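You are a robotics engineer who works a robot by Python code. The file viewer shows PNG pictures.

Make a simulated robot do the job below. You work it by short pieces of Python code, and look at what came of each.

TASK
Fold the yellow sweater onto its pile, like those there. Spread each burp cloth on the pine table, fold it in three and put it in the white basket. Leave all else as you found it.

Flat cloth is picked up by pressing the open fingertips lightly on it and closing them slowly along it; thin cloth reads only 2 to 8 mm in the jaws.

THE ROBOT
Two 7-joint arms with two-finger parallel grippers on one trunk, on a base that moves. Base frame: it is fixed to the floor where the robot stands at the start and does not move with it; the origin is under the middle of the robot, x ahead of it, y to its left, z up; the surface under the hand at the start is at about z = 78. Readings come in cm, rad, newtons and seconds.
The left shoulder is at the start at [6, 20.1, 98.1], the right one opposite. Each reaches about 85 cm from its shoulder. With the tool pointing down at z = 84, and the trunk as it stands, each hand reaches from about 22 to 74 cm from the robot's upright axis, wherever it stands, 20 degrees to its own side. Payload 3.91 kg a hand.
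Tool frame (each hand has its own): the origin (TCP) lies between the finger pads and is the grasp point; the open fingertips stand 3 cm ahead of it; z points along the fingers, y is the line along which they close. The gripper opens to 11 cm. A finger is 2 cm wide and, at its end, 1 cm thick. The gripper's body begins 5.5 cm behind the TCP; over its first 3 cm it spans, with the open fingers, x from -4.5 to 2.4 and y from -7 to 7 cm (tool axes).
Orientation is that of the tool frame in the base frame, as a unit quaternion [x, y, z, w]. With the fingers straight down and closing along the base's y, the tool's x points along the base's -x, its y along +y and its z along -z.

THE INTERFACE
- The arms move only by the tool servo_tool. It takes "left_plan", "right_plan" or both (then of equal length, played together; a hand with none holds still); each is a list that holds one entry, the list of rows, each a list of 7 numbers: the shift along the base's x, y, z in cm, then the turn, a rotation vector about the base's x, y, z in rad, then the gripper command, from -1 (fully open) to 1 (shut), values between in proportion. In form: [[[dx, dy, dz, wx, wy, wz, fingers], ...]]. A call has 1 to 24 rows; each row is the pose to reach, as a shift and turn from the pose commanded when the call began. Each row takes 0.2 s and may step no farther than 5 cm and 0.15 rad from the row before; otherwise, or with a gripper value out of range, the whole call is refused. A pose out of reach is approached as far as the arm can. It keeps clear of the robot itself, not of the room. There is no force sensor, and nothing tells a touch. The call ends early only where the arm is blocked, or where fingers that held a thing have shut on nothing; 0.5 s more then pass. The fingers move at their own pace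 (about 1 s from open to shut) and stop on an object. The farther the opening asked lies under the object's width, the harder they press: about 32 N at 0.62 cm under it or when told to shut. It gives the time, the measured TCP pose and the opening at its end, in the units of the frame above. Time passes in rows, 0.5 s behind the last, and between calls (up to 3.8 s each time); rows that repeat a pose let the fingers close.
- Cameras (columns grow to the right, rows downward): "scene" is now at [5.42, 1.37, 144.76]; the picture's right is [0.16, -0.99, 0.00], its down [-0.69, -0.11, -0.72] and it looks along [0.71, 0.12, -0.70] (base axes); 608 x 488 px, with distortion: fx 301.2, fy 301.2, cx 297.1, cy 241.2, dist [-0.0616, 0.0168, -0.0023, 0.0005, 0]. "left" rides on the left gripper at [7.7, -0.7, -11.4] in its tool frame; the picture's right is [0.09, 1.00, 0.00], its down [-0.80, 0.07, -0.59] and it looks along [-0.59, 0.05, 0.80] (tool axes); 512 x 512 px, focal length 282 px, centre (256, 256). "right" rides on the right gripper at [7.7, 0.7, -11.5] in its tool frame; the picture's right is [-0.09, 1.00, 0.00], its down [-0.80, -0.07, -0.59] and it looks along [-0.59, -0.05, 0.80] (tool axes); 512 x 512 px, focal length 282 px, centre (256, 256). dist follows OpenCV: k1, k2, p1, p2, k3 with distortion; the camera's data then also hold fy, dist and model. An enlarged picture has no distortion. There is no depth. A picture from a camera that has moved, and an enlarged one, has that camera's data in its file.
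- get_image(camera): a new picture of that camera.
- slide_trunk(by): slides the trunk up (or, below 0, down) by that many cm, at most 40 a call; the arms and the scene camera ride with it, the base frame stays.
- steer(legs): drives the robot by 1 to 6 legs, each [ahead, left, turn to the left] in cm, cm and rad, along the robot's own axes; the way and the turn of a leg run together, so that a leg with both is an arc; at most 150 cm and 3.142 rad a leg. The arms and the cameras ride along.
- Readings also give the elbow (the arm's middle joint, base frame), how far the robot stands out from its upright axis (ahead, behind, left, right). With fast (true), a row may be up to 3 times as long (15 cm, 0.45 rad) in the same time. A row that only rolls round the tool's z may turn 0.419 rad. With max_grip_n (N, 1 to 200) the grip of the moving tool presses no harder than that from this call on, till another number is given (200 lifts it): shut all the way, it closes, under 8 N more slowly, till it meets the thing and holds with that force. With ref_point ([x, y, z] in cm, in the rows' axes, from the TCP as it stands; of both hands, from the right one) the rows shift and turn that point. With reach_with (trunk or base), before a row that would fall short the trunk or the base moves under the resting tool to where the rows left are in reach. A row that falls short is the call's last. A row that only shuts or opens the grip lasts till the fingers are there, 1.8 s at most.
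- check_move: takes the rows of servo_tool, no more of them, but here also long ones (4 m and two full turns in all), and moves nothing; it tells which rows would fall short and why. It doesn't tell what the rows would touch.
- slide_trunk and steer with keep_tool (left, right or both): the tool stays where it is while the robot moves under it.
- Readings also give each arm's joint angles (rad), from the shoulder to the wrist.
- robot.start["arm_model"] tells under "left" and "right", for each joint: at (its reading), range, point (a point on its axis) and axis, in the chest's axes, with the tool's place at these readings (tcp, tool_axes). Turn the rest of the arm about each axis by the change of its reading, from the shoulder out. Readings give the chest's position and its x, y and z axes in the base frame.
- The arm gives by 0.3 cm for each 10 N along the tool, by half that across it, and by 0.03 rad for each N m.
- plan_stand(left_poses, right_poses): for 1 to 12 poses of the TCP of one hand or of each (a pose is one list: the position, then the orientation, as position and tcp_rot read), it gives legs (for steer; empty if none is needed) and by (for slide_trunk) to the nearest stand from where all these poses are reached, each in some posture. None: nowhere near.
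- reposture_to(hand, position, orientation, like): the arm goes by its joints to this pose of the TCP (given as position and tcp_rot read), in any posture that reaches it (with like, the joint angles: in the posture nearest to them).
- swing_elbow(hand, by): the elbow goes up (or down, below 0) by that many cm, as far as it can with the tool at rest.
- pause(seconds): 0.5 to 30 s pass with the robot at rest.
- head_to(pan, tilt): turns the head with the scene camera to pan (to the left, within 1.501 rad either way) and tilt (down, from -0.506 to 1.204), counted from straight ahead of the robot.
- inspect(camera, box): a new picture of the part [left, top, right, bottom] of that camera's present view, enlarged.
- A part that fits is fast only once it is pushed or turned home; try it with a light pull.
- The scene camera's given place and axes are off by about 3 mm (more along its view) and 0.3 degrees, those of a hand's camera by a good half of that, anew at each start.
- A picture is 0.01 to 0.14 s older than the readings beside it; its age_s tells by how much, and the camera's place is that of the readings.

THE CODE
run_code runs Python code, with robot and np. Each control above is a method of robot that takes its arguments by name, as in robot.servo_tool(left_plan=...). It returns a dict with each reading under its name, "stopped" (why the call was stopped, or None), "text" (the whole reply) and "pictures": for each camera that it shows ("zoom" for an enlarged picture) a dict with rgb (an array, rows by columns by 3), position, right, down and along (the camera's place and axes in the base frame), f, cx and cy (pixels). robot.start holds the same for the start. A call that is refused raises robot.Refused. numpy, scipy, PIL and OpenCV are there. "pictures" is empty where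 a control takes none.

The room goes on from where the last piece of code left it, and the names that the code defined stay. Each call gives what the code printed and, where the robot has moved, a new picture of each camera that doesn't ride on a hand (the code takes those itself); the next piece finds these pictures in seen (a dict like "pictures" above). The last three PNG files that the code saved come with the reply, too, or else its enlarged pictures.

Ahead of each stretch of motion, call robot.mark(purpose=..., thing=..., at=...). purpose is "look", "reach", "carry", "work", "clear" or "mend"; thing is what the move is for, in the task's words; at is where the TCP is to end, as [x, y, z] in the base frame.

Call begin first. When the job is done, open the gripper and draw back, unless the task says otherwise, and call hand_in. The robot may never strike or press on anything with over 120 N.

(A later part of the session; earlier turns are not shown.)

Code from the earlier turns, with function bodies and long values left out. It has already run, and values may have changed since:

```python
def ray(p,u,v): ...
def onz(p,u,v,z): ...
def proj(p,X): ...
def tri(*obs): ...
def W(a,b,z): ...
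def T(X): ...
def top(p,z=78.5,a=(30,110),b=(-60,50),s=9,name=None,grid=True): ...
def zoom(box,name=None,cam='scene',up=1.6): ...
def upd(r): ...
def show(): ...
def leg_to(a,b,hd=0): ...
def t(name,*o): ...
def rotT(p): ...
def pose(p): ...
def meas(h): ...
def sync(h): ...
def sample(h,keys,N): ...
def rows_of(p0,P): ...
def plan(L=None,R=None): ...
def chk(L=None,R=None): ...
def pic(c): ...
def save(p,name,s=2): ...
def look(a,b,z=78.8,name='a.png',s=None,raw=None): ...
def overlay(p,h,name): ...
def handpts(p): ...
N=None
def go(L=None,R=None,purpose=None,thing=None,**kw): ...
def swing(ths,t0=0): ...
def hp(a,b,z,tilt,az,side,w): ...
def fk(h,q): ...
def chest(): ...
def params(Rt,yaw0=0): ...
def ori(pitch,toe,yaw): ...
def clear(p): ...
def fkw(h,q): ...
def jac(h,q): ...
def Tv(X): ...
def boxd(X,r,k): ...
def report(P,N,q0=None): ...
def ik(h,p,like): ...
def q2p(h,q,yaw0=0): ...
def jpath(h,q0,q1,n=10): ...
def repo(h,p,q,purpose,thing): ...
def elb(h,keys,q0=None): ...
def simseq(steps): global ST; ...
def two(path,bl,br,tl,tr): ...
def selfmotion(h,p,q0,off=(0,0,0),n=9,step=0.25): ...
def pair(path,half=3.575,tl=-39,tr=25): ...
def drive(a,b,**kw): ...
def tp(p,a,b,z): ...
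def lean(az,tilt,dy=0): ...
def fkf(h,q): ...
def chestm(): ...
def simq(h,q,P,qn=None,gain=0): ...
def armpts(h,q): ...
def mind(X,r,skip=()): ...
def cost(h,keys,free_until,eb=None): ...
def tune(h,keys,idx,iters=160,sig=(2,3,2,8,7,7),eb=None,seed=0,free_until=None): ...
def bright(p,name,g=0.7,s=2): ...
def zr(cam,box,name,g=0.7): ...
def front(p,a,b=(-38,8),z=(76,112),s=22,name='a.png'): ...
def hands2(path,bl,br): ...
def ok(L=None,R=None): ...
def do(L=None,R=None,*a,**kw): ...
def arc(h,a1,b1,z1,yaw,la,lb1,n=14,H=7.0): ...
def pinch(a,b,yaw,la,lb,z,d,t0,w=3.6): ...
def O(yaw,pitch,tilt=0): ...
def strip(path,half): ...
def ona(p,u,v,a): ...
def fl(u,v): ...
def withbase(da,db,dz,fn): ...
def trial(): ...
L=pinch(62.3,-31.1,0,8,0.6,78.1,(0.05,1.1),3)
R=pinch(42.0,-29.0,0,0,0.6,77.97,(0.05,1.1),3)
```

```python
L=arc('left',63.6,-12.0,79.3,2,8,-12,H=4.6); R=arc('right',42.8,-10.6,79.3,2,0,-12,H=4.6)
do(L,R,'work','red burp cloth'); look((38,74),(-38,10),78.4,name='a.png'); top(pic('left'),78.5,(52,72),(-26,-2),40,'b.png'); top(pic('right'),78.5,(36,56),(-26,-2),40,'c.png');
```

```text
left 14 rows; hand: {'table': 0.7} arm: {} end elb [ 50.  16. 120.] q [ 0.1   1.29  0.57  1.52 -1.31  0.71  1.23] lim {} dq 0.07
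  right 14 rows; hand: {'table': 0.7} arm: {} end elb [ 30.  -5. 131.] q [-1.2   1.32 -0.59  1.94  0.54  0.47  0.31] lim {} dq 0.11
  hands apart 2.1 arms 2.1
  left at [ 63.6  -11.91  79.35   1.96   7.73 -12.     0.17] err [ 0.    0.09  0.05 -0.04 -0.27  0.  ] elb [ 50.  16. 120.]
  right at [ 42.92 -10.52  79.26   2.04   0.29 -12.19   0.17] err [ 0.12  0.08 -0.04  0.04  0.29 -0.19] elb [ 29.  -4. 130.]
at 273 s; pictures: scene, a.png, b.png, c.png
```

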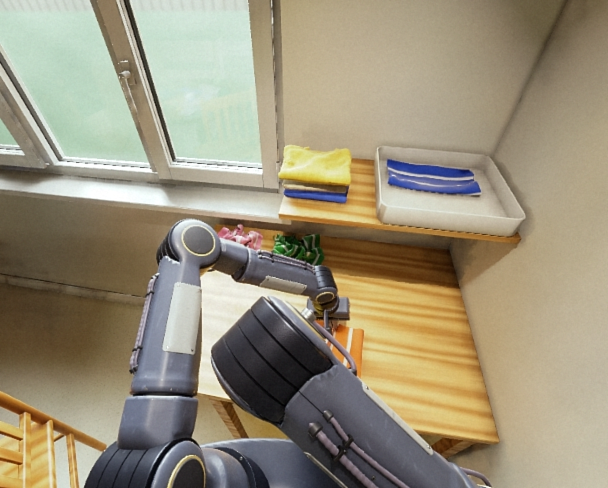

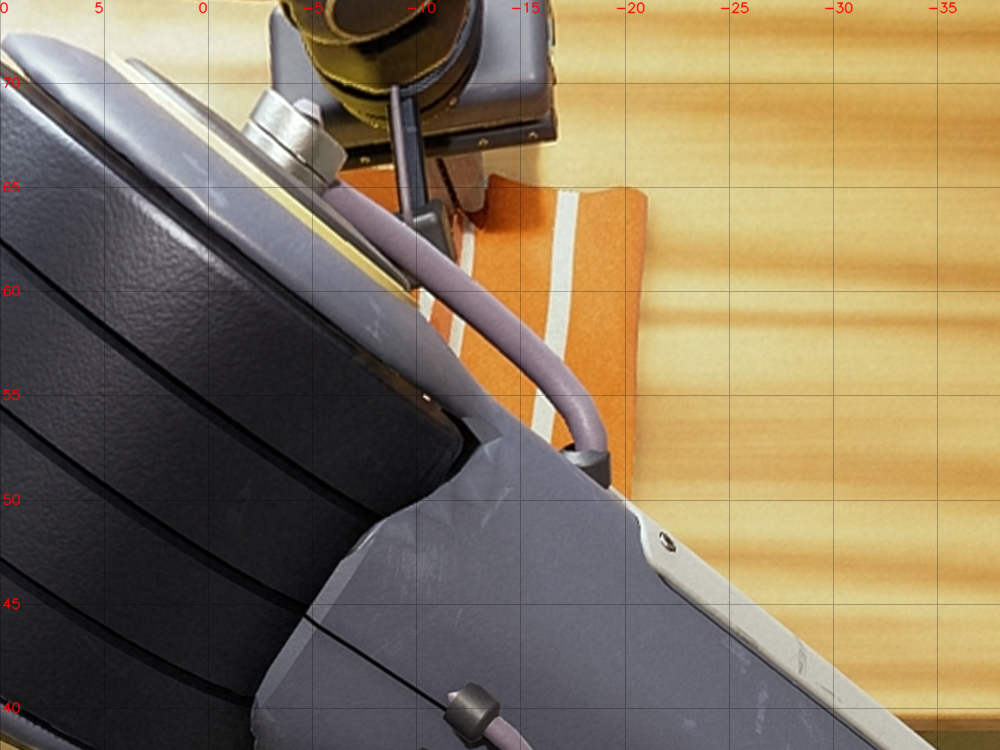

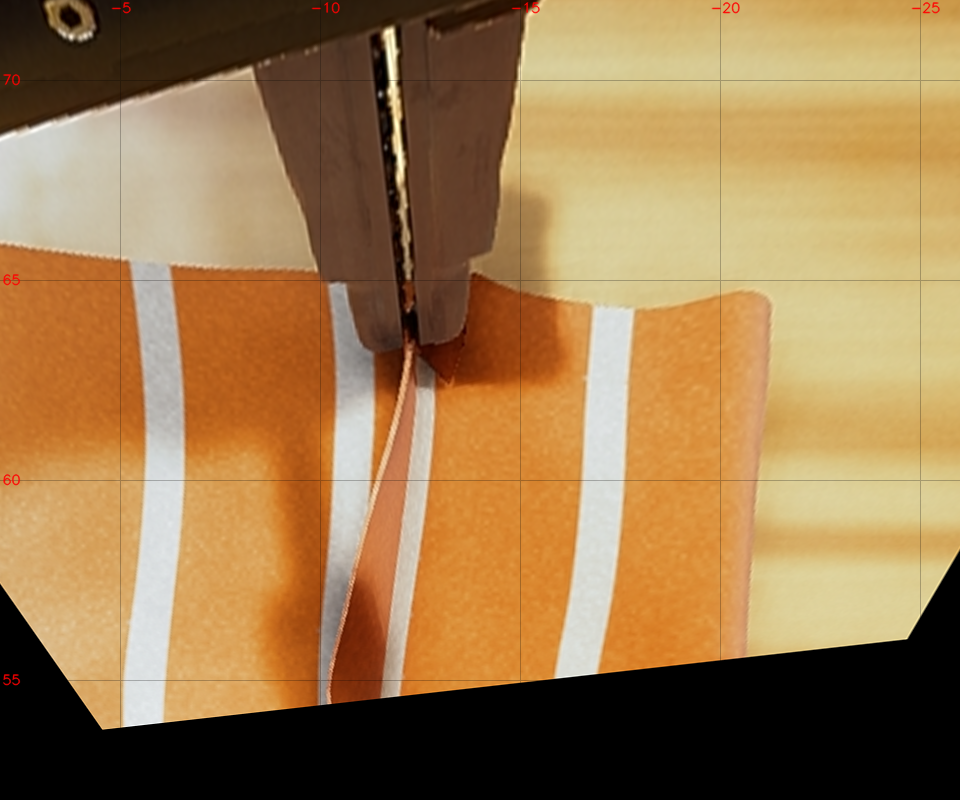

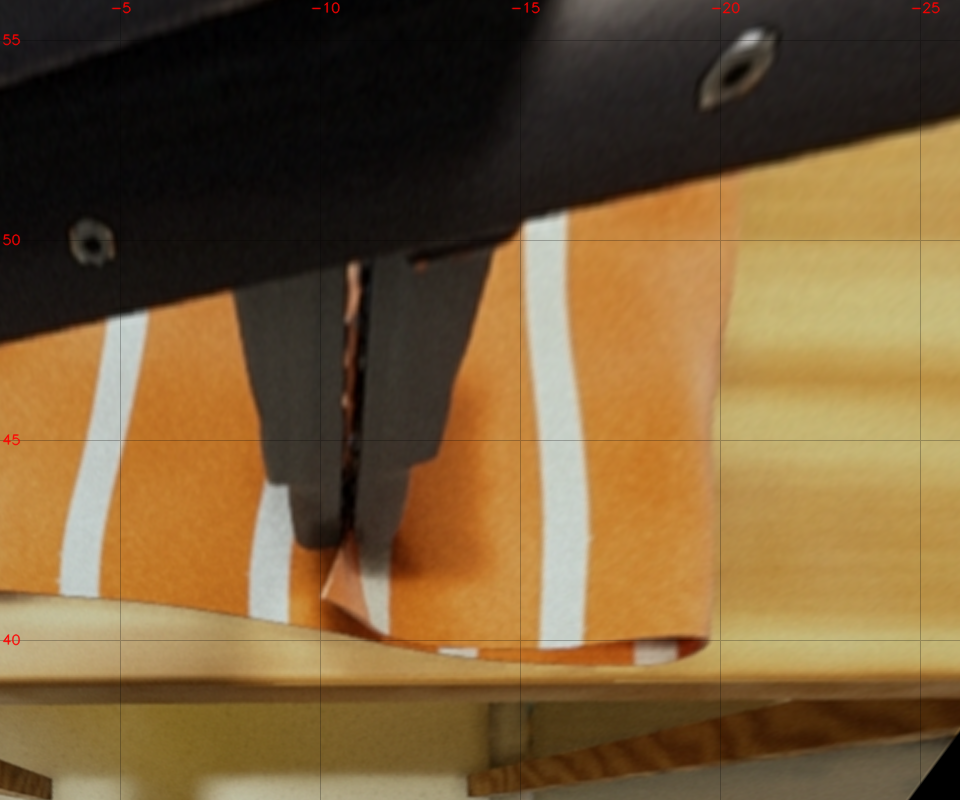

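```python
L=[(2,[63.6,-11.6,79.25,2,8,-10,2.3]),(6,[63.9,-7.2,79.15,2,8,0,2.3]),(8,[64.2,-3.5,81,2,8,-0.6,3.2]),(11,[64.6,1.3,81.7,3,7,-0.6,3.6])]
R=[(2,[42.8,-10.2,79.2,2,0,-10,2.3]),(6,[42.9,-5.8,79.05,2,0,0,2.3]),(8,[43.2,-2,81,2,0,-0.6,3.2]),(11,[43.8,2.8,81.7,3,0,-0.6,3.6])]
do(L,R,'reach','red burp cloth'); top(pic('left'),78.3,(52,72),(-16,10),36,'b.png'); top(pic('right'),78.3,(36,56),(-16,10),36,'c.png'); look((38,74),(-30,10),78.4,name='a.png');
```

```text
left 11 rows; hand: {'table': 0.7} arm: {} end elb [ 47.  22. 124.] q [ 0.23  1.11  0.52  1.59 -1.26  0.85  1.07] lim {} dq 0.04
  right 11 rows; hand: {'table': 0.8} arm: {} end elb [ 28.  -4. 131.] q [-1.25  1.31 -0.54  1.7   0.61  0.6   0.38] lim {} dq 0.08
  hands apart 2.6 arms 2.6
  left at [64.7   1.17 81.7   2.78  7.04 -0.97  3.67] err [ 0.1  -0.13  0.   -0.22  0.04 -0.37] elb [ 47.  21. 124.]
  right at [43.87  2.78 81.67  2.74 -0.08 -0.68  3.46] err [ 0.07 -0.02 -0.03 -0.26 -0.08 -0.08] elb [ 28.  -4. 131.]
at 277 s; pictures: scene, b.png, c.png, a.png
```

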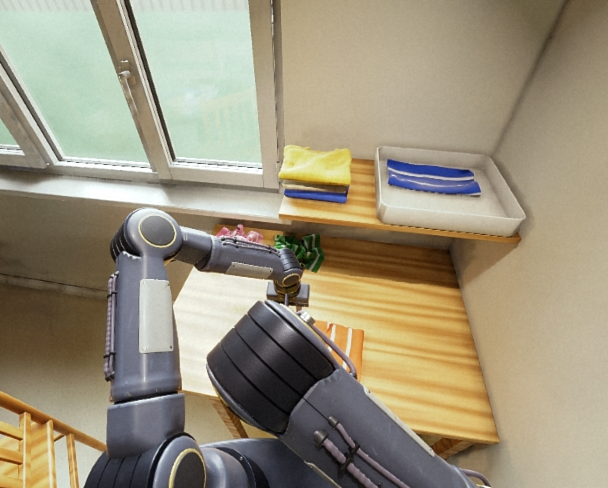

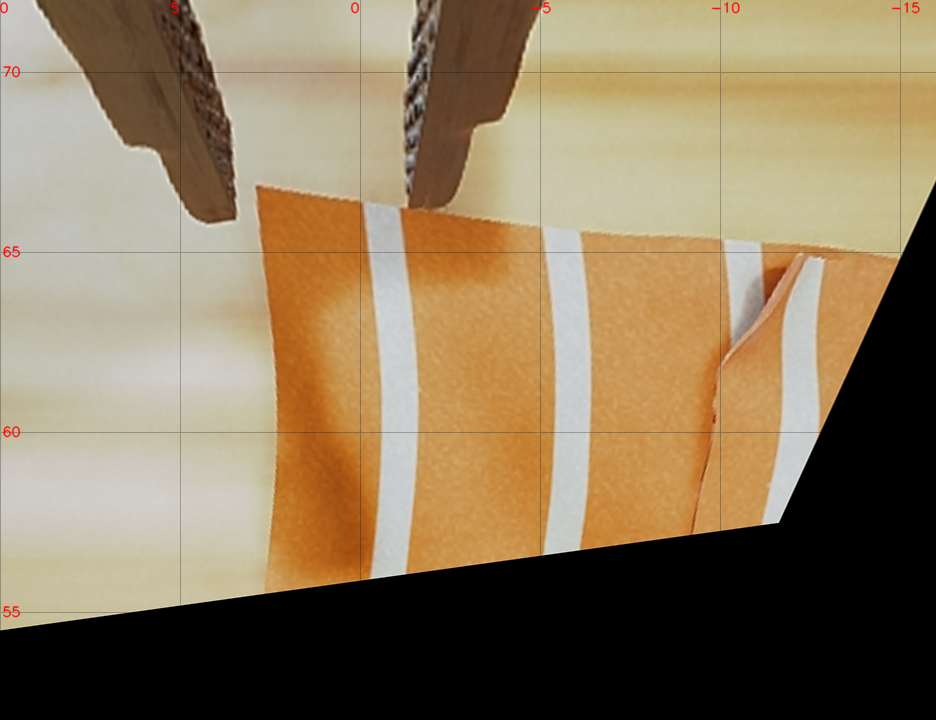

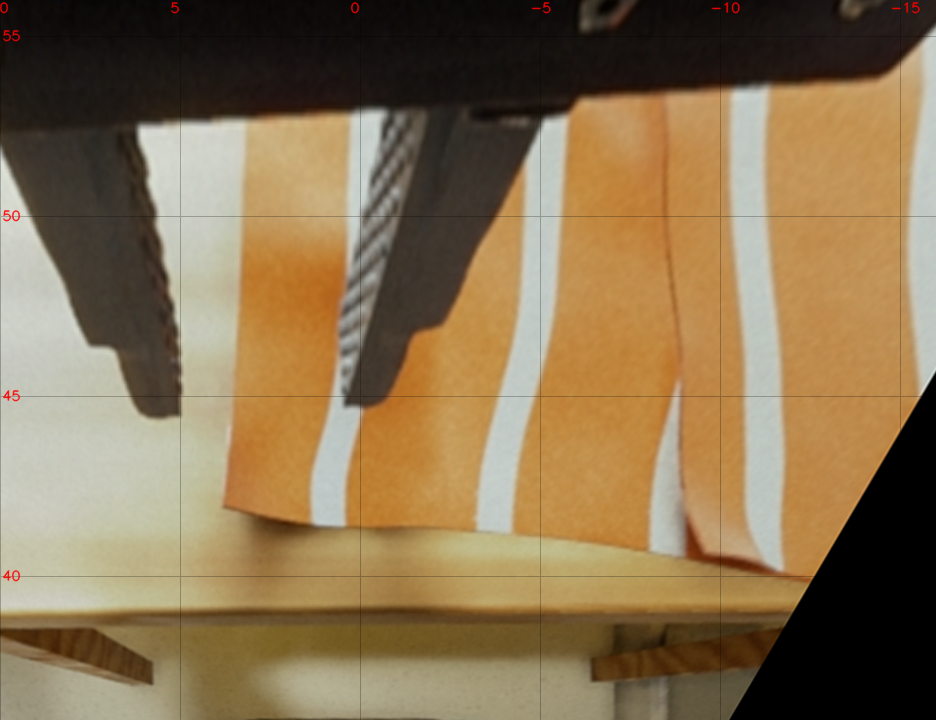

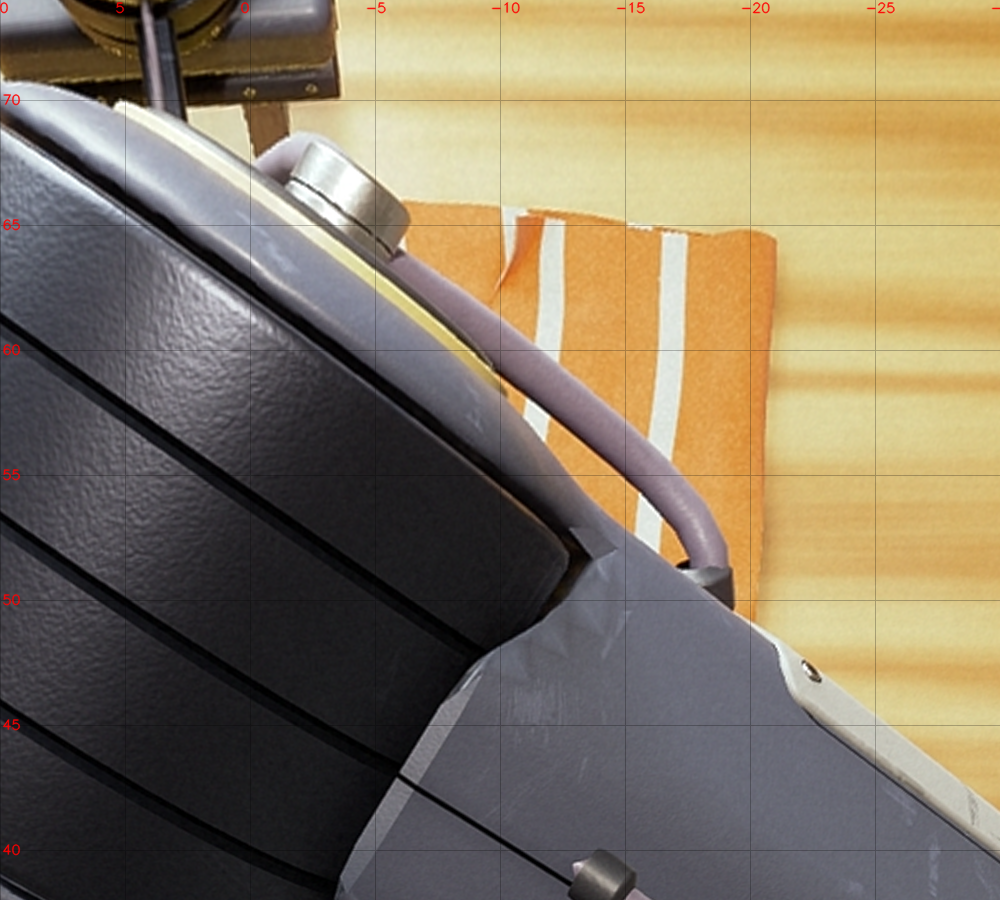

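```python
L=pinch(64.7,1.6,1,7,-0.6,78.1,(-0.05,-1.1),2); R=pinch(43.8,2.55,2,0,-0.6,77.97,(-0.05,-1.1),2)
do(L,R,'reach','red burp cloth'); zr('right',[170,120,350,300],'a.png'); zr('left',[170,120,350,300],'b.png');
```

```text
left 12 rows; hand: {'table': -0.1} arm: {} end elb [ 48.  20. 122.] q [ 0.21  1.19  0.47  1.55 -1.31  0.79  1.08] lim {} dq 0.02
  right 12 rows; hand: {'table': -0.1} arm: {} end elb [ 30.  -4. 129.] q [-1.18  1.37 -0.48  1.71  0.62  0.49  0.36] lim {} dq 0.03
  hands apart 2.9 arms 2.9
  left at [64.71  0.42 78.25  0.91  7.   -0.39  0.28] err [ 0.06 -0.08  0.15 -0.09  0.    0.21] elb [ 48.  20. 122.]
  right at [43.94  1.59 78.12  1.82  0.27 -0.61  0.32] err [ 0.19  0.14  0.15 -0.18  0.27 -0.01] elb [ 30.  -4. 129.]
at 280 s; pictures: scene, a.png, b.png
```

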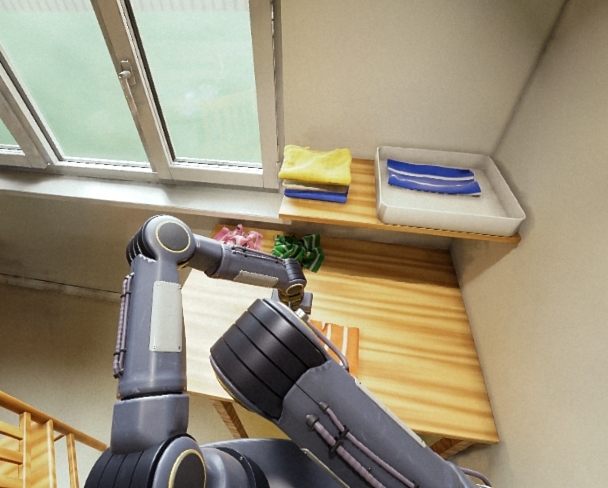

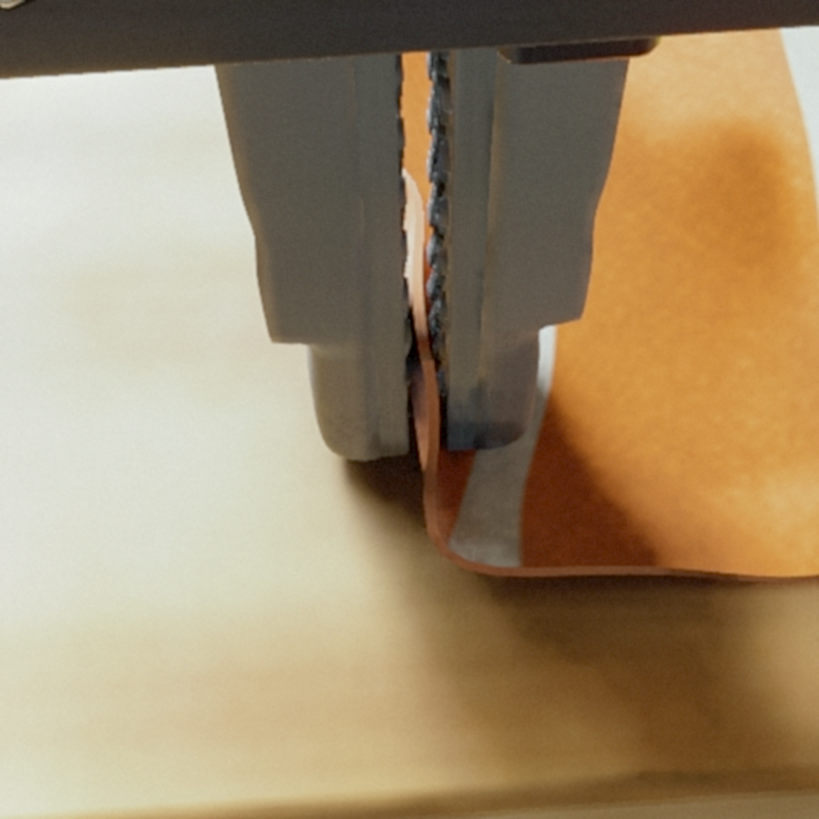

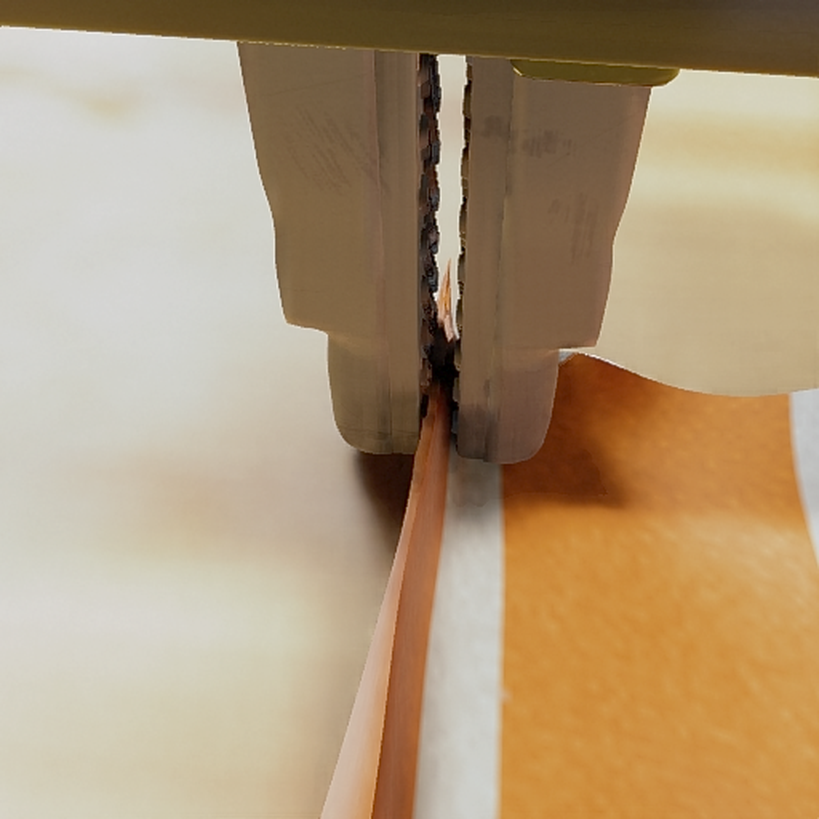

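```python
top(pic('left'),78.3,(52,72),(-16,10),36,'b.png'); top(pic('right'),78.3,(36,56),(-16,10),36,'c.png'); look((45,70),(-26,-2),78.4,name='a.png');
```

```text
at 280 s; pictures: b.png, c.png, a.png
```

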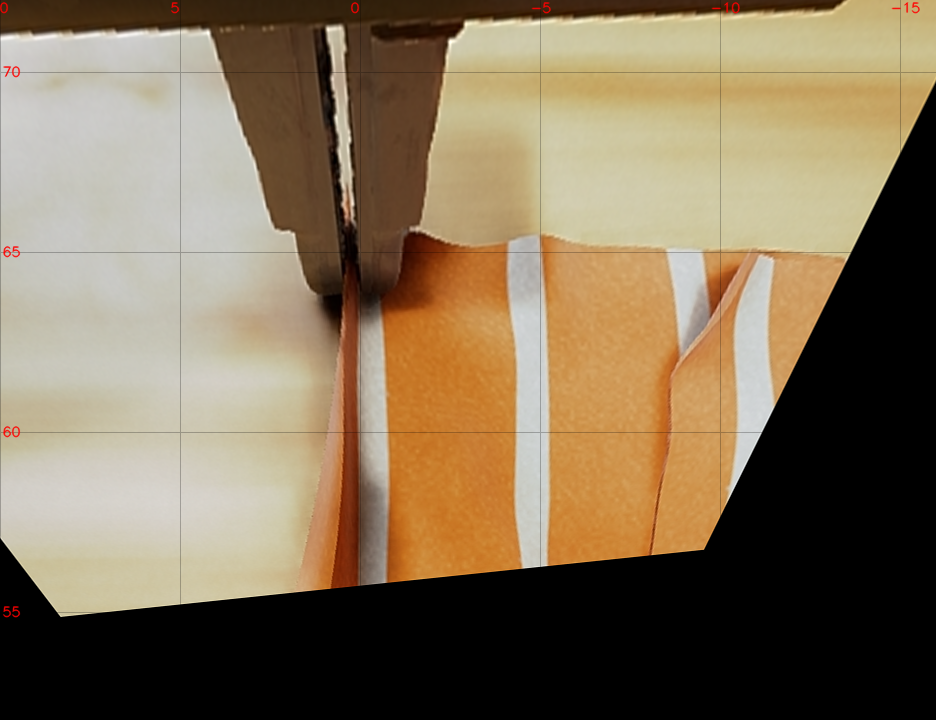

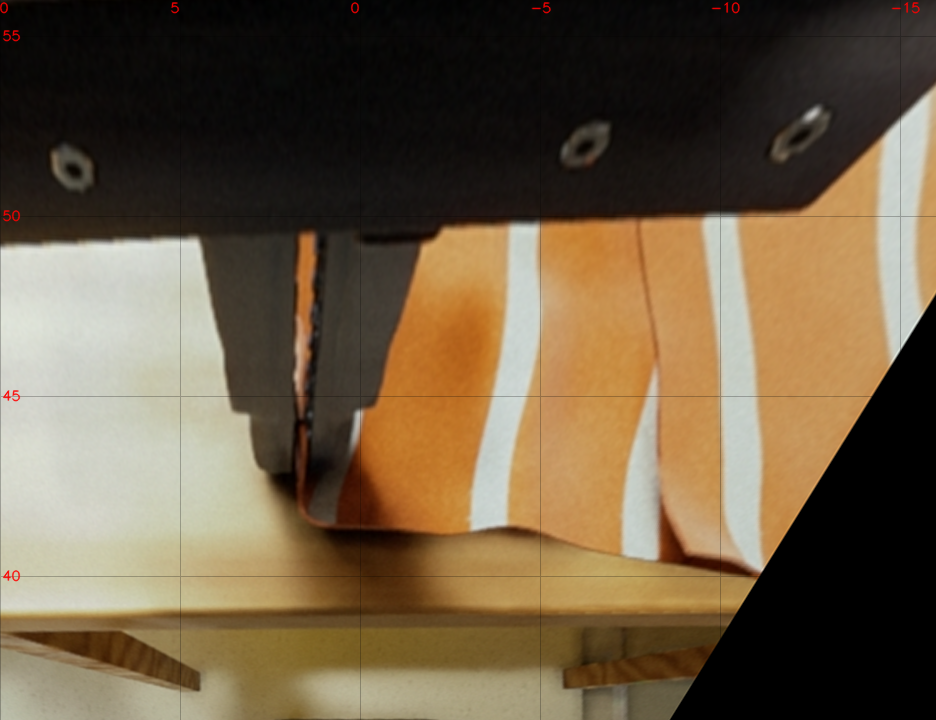

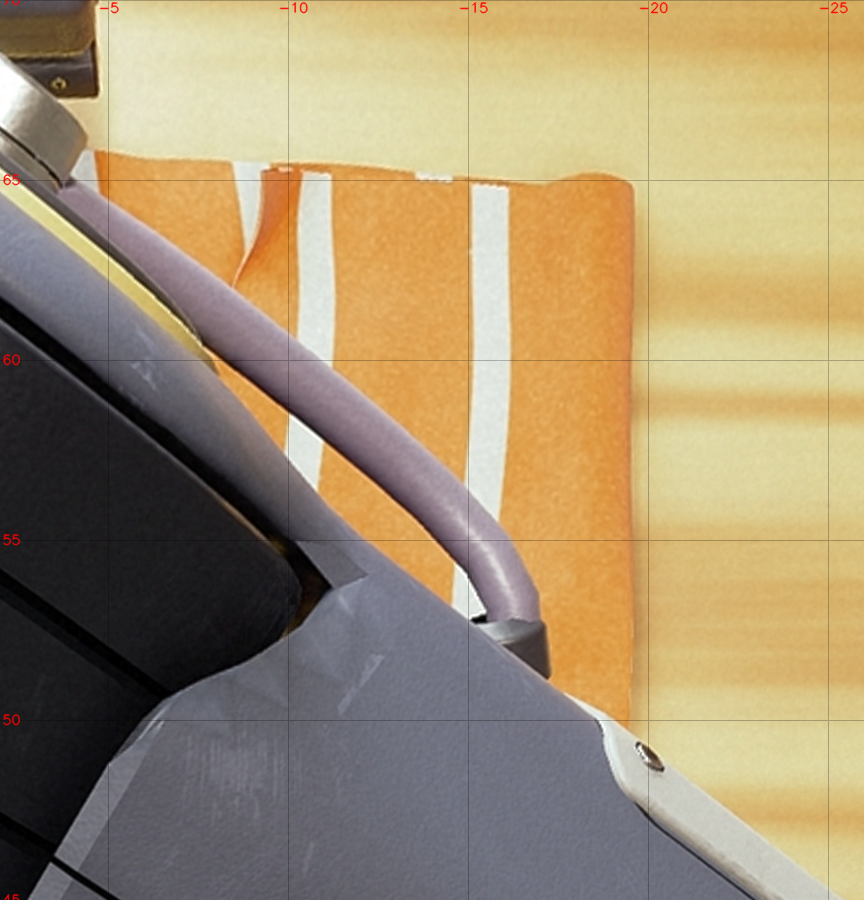

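```python
L=arc('left',63.5,-15.5,79.5,1,8,12,H=4.2); R=arc('right',42.6,-15.8,79.5,1,0,12,H=4.2)
do(L,R,'work','red burp cloth'); top(pic('left'),78.7,(52,72),(-26,-2),40,'b.png'); top(pic('right'),78.7,(36,56),(-26,-2),40,'c.png');
```

```text
left 14 rows; hand: {'table': 0.6} arm: {} end elb [ 50.   3. 119.] q [-0.26  1.43  0.47  1.21 -1.25  1.13  1.29] lim {} dq 0.05
  right 14 rows; hand: {'table': 0.6} arm: {} end elb [ 44. -28. 133.] q [-0.35  0.99 -0.13  2.24  0.5  -0.05 -0.25] lim {} dq 0.1
  hands apart 2.9 arms 2.9
  left at [ 63.58 -15.54  79.5    0.9    8.13  11.86   0.28] err [ 0.08 -0.04  0.   -0.1   0.13 -0.14] elb [ 50.   3. 120.]
  right at [ 42.68 -15.84  79.52   0.98   0.1   11.69   0.17] err [ 0.08 -0.04  0.02 -0.02  0.1  -0.31] elb [ 44. -27. 133.]
at 284 s; pictures: scene, b.png, c.png
```

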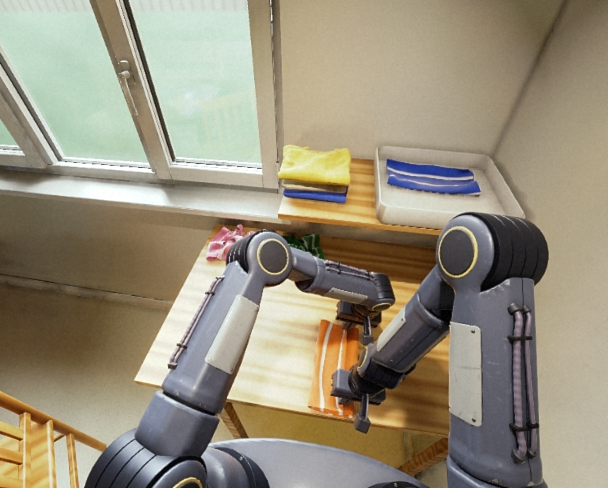

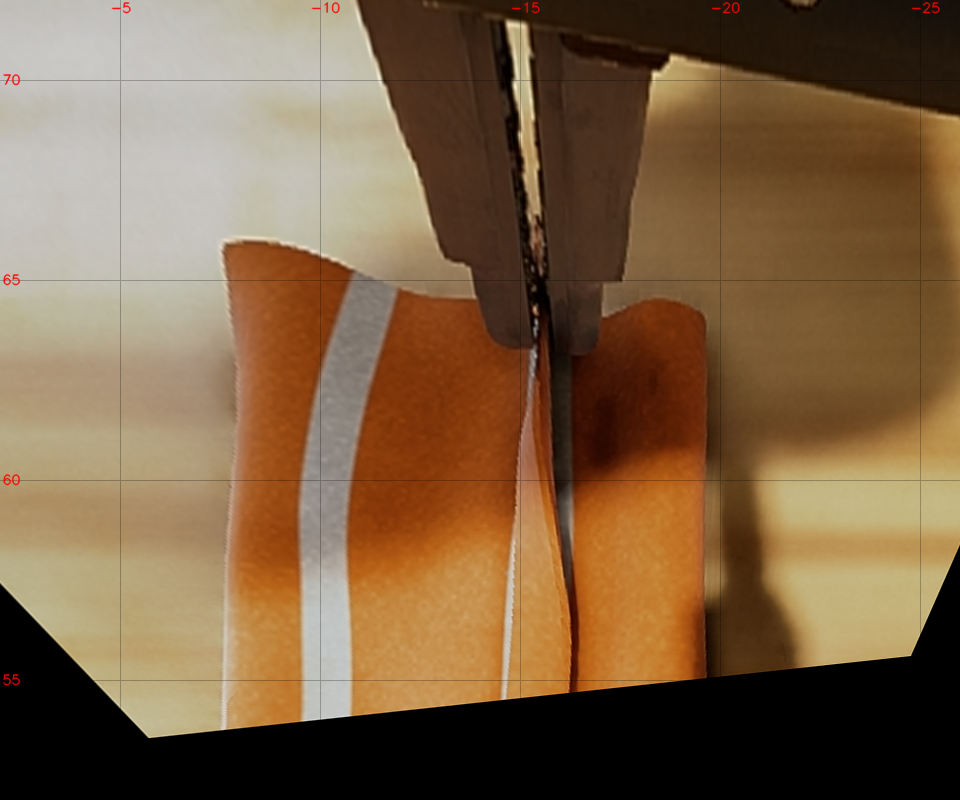

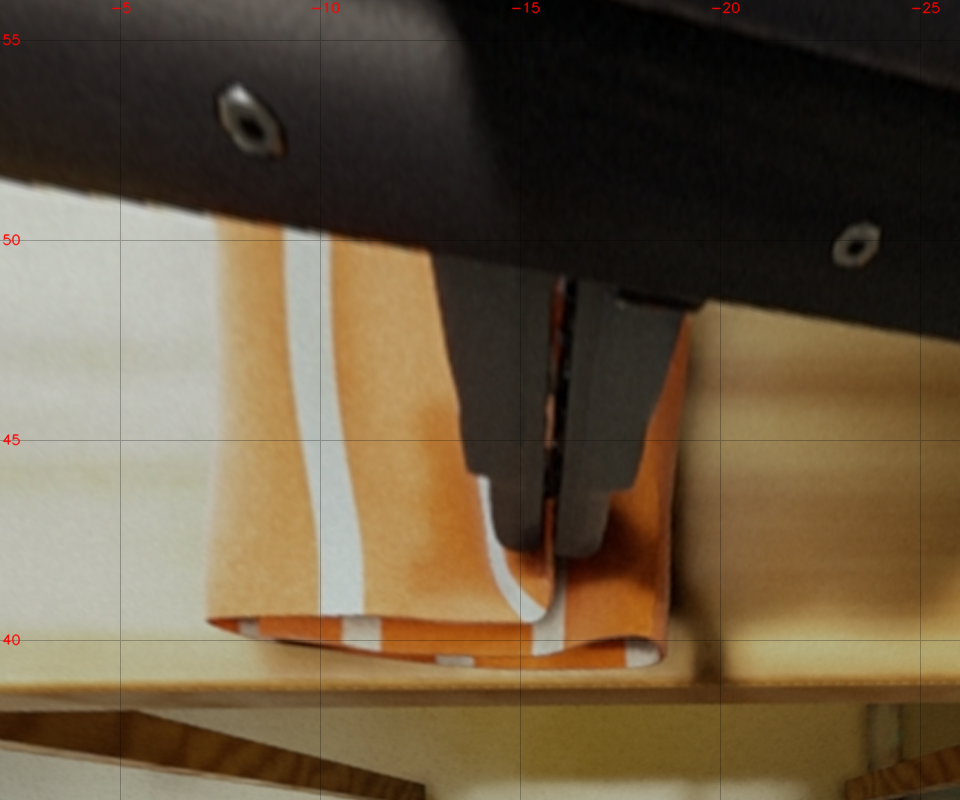

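```python
L=[(2,[63.5,-15.9,79.45,1,8,10,2.3]),(6,[63.5,-19.9,79.3,1,8,2,2.3]),(8,[63.7,-20,82.5,-6,8,0,3]),(21,[63.9,-13.6,82,*O(-88,14,-2.4),4.6])]
R=[(2,[42.5,-16.2,79.4,1,0,10,2.3]),(6,[42.3,-19.9,79.25,1,0,2,2.3]),(8,[42,-20,82.5,-6,0,1,3]),(21,[41.0,-13,82,*O(-88,3,1.5),4.6])]
do(L,R,'reach','red burp cloth'); top(pic('left'),78.5,(54,72),(-24,-2),40,'b.png'); top(pic('right'),78.4,(34,52),(-24,-2),40,'c.png'); zr('right',[100,60,420,380],'r.png')
```

```text
left 21 rows; hand: {'table': 0.9} arm: {} end elb [ 50.  18. 116.] q [ 0.18  1.4   0.84  1.35 -1.2   1.02 -0.55] lim {} dq 0.16
  right 21 rows; hand: {'table': 1.0} arm: {} end elb [ 27.  -6. 133.] q [-1.27  1.23 -0.74  2.18  1.19  0.44  1.17] lim {} dq 0.12
  hands apart 3.3 arms 3.3
  left at [ 63.94 -13.57  82.03 -87.57  -1.85 -14.26   4.58] err [ 0.04  0.03  0.03  0.14  0.01 -0.18] elb [ 50.  18. 116.]
  right at [ 41.06 -12.93  82.02 -88.12   1.3   -3.19   4.58] err [ 0.06  0.07  0.02 -0.08 -0.3  -0.25] elb [ 27.  -5. 133.]
at 289 s; pictures: scene, b.png, c.png, r.png
```

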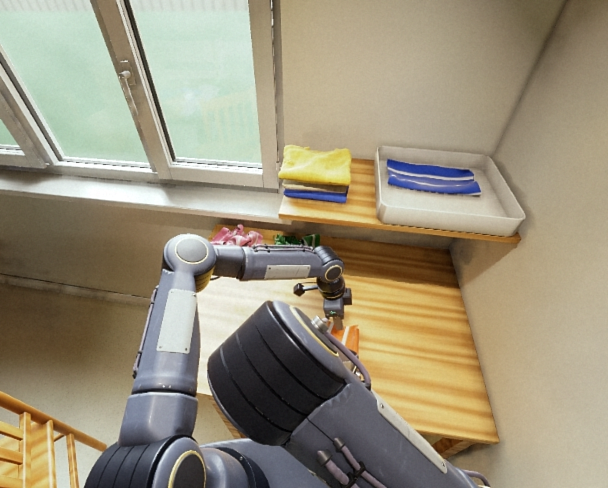

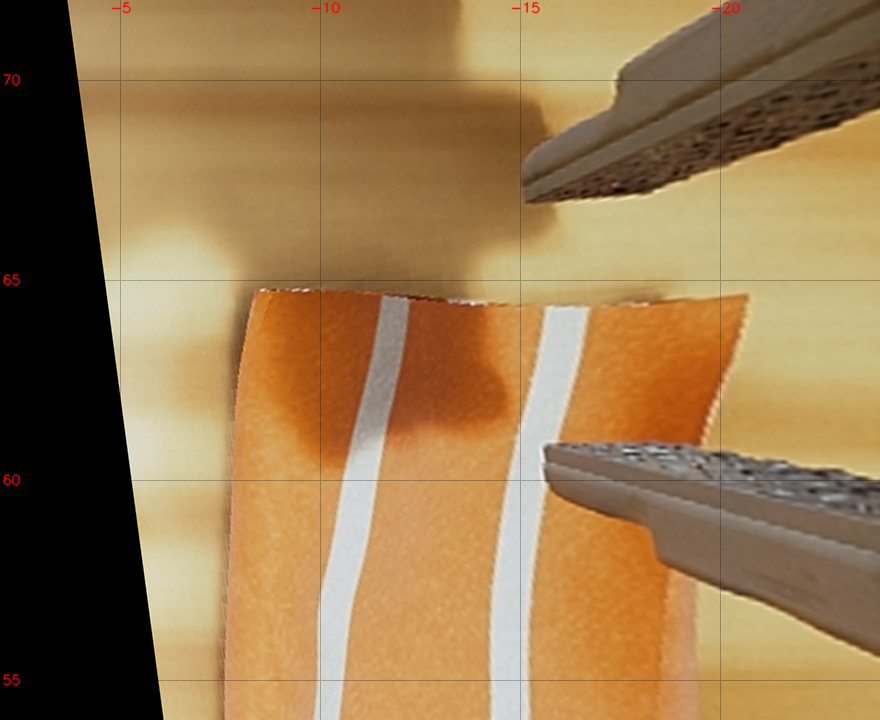

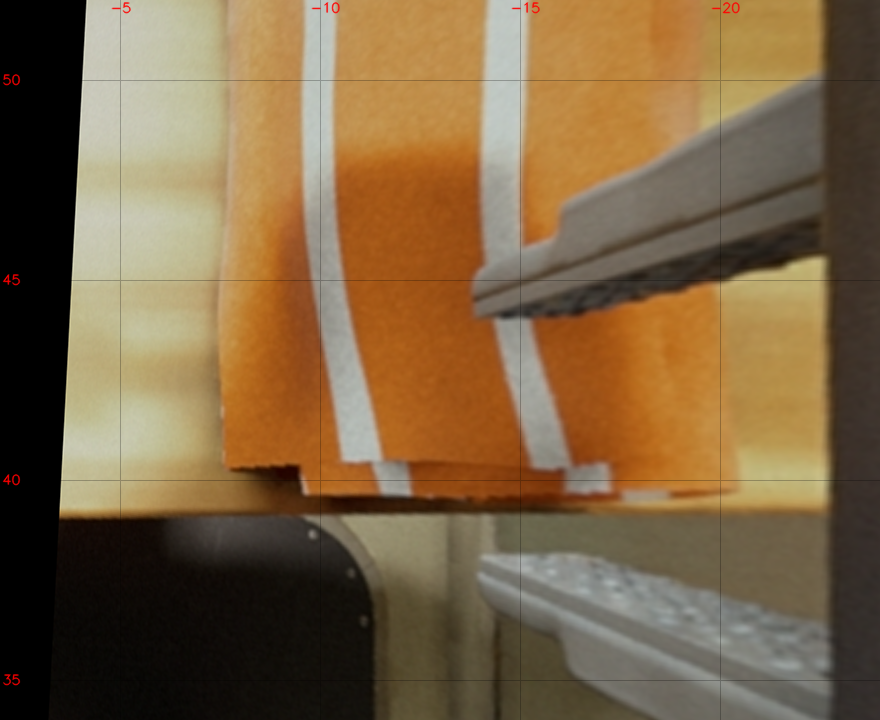

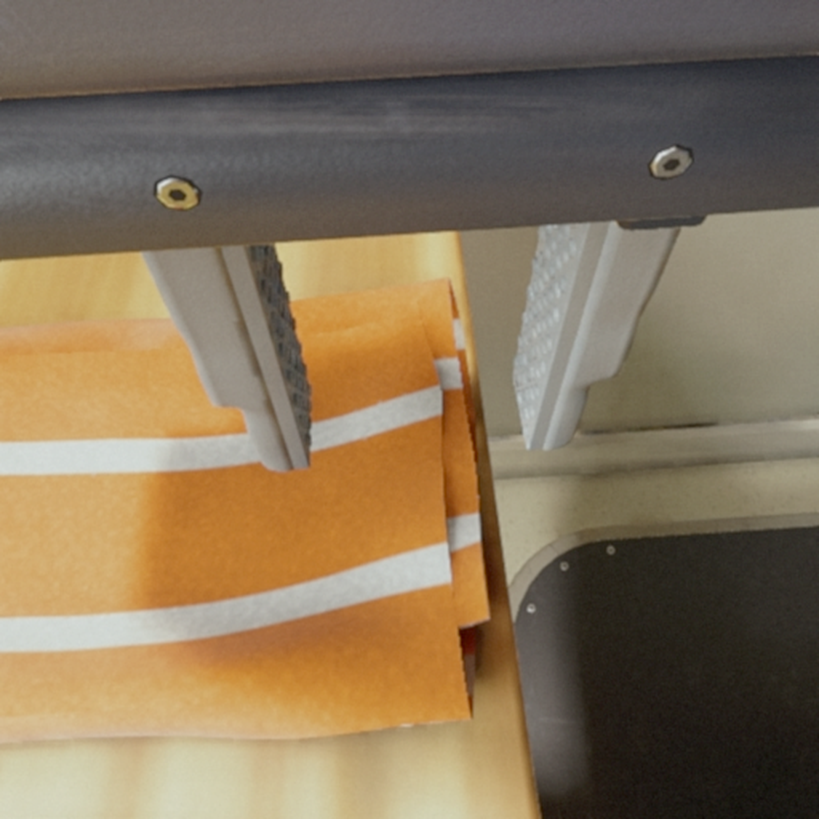

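```python
L=pinch(63.4,-13.7,*O(-89,14,-4.6),78.28,(-1.8,0),3,w=4.6)
R=pinch(41.2,-13.3,*O(-89,4,4.8),78.12,(1.8,0),3,w=4.6)
L+=[(17,[61.7,-13.7,81.3,N,N,N,0])]; R+=[(17,[43.1,-13.3,81.2,N,N,N,0])]
do(L,R,'reach','red burp cloth')
zr('left',[150,110,350,310],'l.png'); zr('right',[150,110,350,310],'r.png')
```

```text
left 17 rows; hand: {'table': -0.2} arm: {} end elb [ 50.  18. 115.] q [ 0.19  1.4   0.83  1.39 -1.19  1.02 -0.53] lim {} dq 0.02
  right 17 rows; hand: {'table': -0.1} arm: {} end elb [ 28.  -5. 132.] q [-1.24  1.27 -0.74  2.15  1.25  0.39  1.14] lim {} dq 0.07
  hands apart 6.0 arms 6.0
  left at [ 61.7  -13.74  81.31 -88.37  -4.51 -14.33   0.28] err [-0.   -0.04  0.01  0.06 -0.24 -0.24] elb [ 50.  18. 115.]
  right at [ 43.14 -13.28  81.16 -89.01   4.7   -3.92   0.49] err [ 0.04  0.02 -0.04  0.16 -0.16  0.  ] elb [ 28.  -5. 132.]
at 295 s; pictures: scene, l.png, r.png
```

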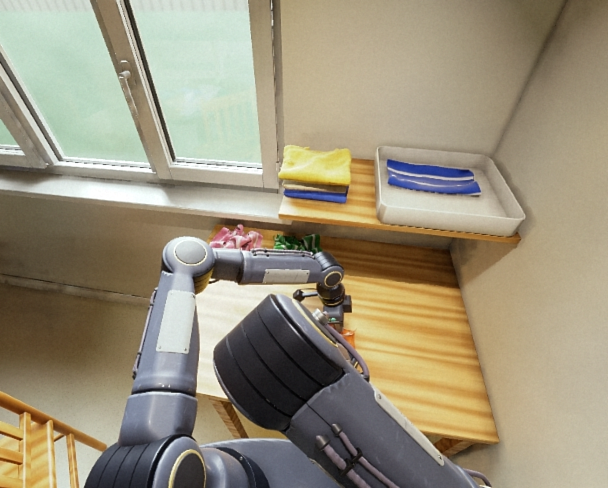

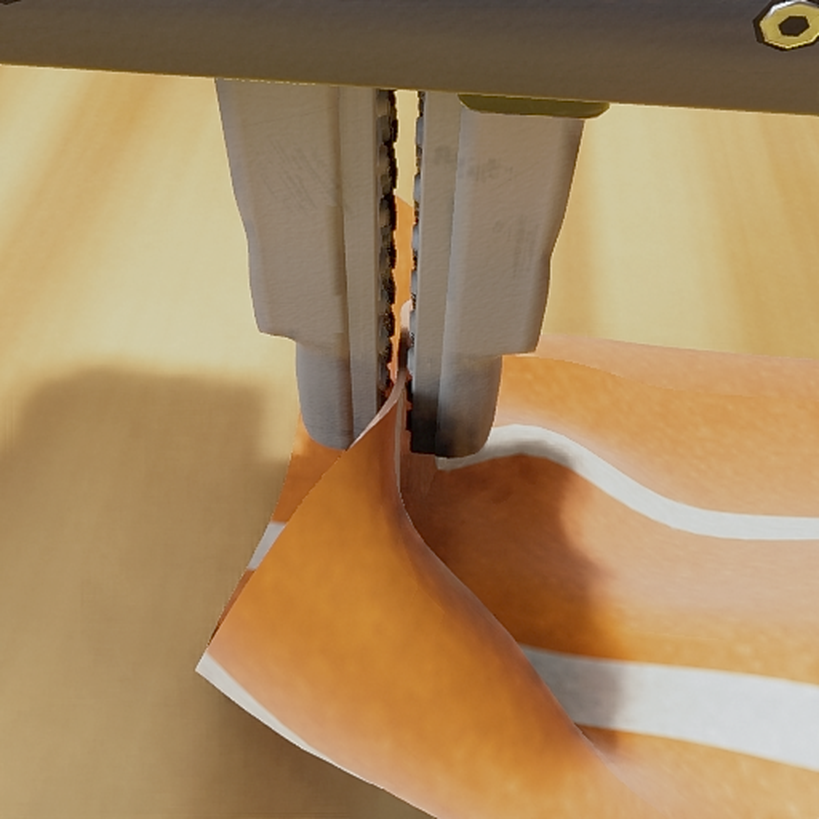

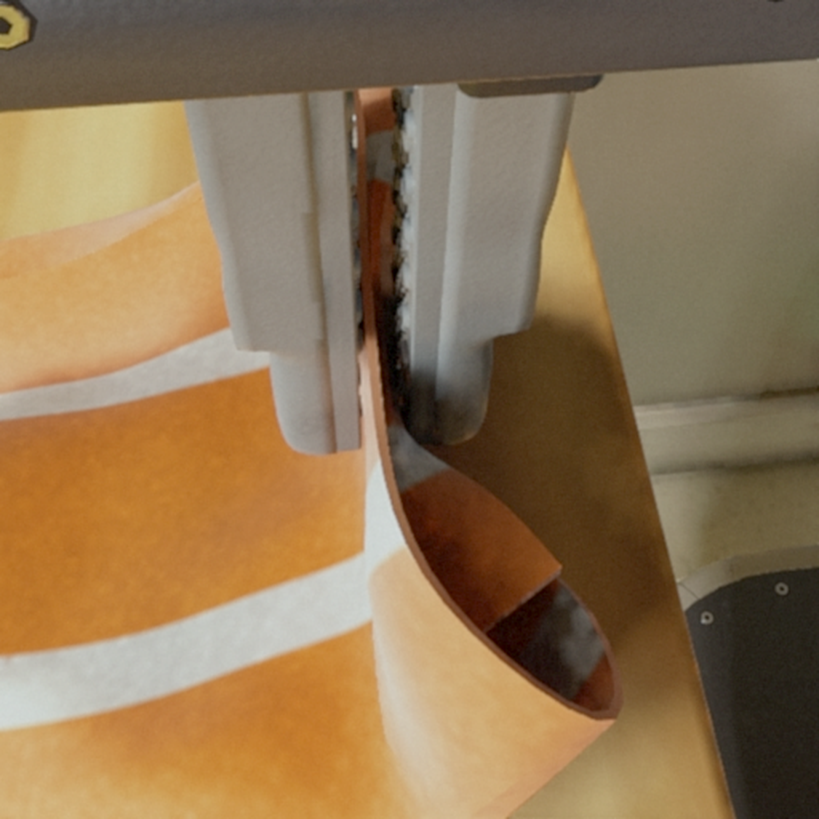

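```python
pl=zr('left',[230,110,350,260],'l.png',0.9); look((54,70),(-22,-5),79.5,name='a.png',raw='b.png')
p0=zoom([150,110,350,310],None,'left')
for z in(78.2,79,80): print(z,T(onz(p0,*fl(265,545),z)),T(onz(p0,*fl(300,415),z)),T(onz(p0,*fl(197,665),z)))
```

```text
78.2 [ 63.31 -13.04  78.2 ] [ 63.2  -15.69  78.2 ] [ 63.89 -10.95  78.2 ]
79 [ 63.25 -12.49  79.  ] [ 63.14 -15.    79.  ] [ 63.79 -10.52  79.  ]
80 [ 63.16 -11.81  80.  ] [ 63.06 -14.15  80.  ] [63.67 -9.98 80.  ]
at 295 s; pictures: l.png, b.png, a.png
```

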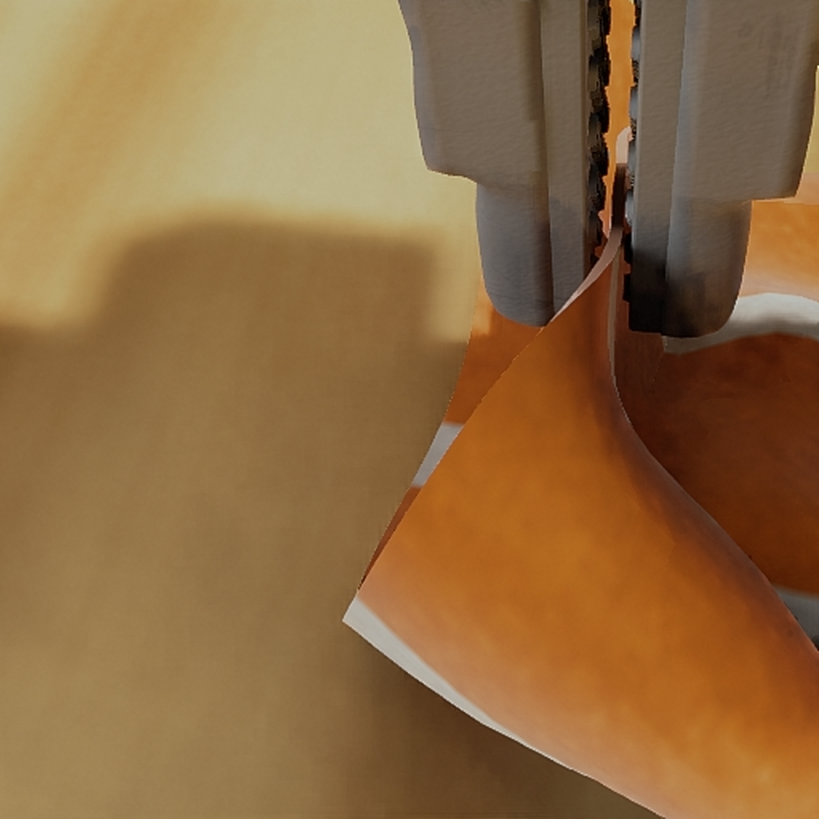

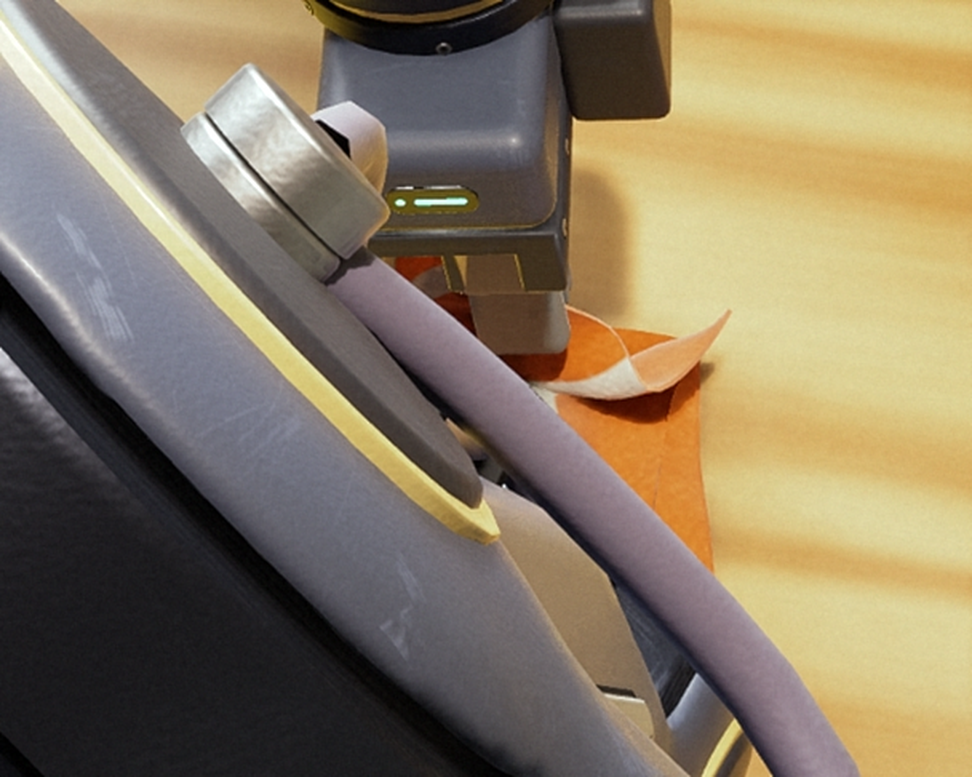

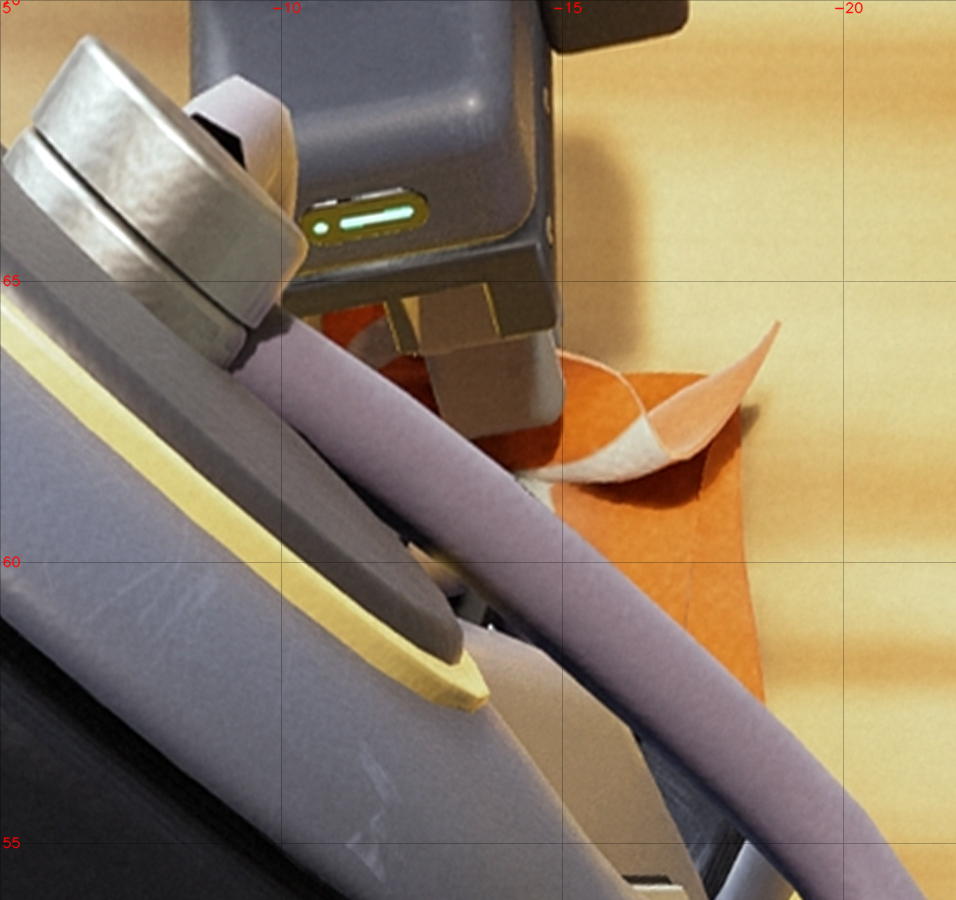

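```python
C0=strip([(5,54,-15.5,88,-76,(15,6),(5,4))],9.4)
do(*C0,'carry','red burp cloth')
zr('left',[60,40,460,440],'l.png'); zr('right',[60,40,460,440],'r.png'); zoom([310,270,420,420],'a.png')
```

```text
left 5 rows; hand: {} arm: {} end elb [ 49.  19. 119.] q [ 0.2   1.27  0.89  1.43 -1.13  1.06 -0.31] lim {} dq 0.05
  right 5 rows; hand: {} arm: {} end elb [ 26.  -9. 137.] q [-1.28  1.09 -0.96  2.22  0.96  0.5   0.99] lim {} dq 0.07
  hands apart 5.9 arms 5.9
  left at [ 63.21 -13.3   87.99 -75.53  -1.19 -16.     0.28] err [ 0.09 -0.08 -0.01 -0.19 -0.09 -0.24] elb [ 49.  20. 119.]
  right at [ 44.92 -17.73  87.92 -76.3    5.39  -4.84   0.49] err [ 0.04  0.04 -0.08 -0.09  0.07  0.02] elb [ 26.  -9. 137.]
at 296 s; pictures: scene, l.png, r.png, a.png
```

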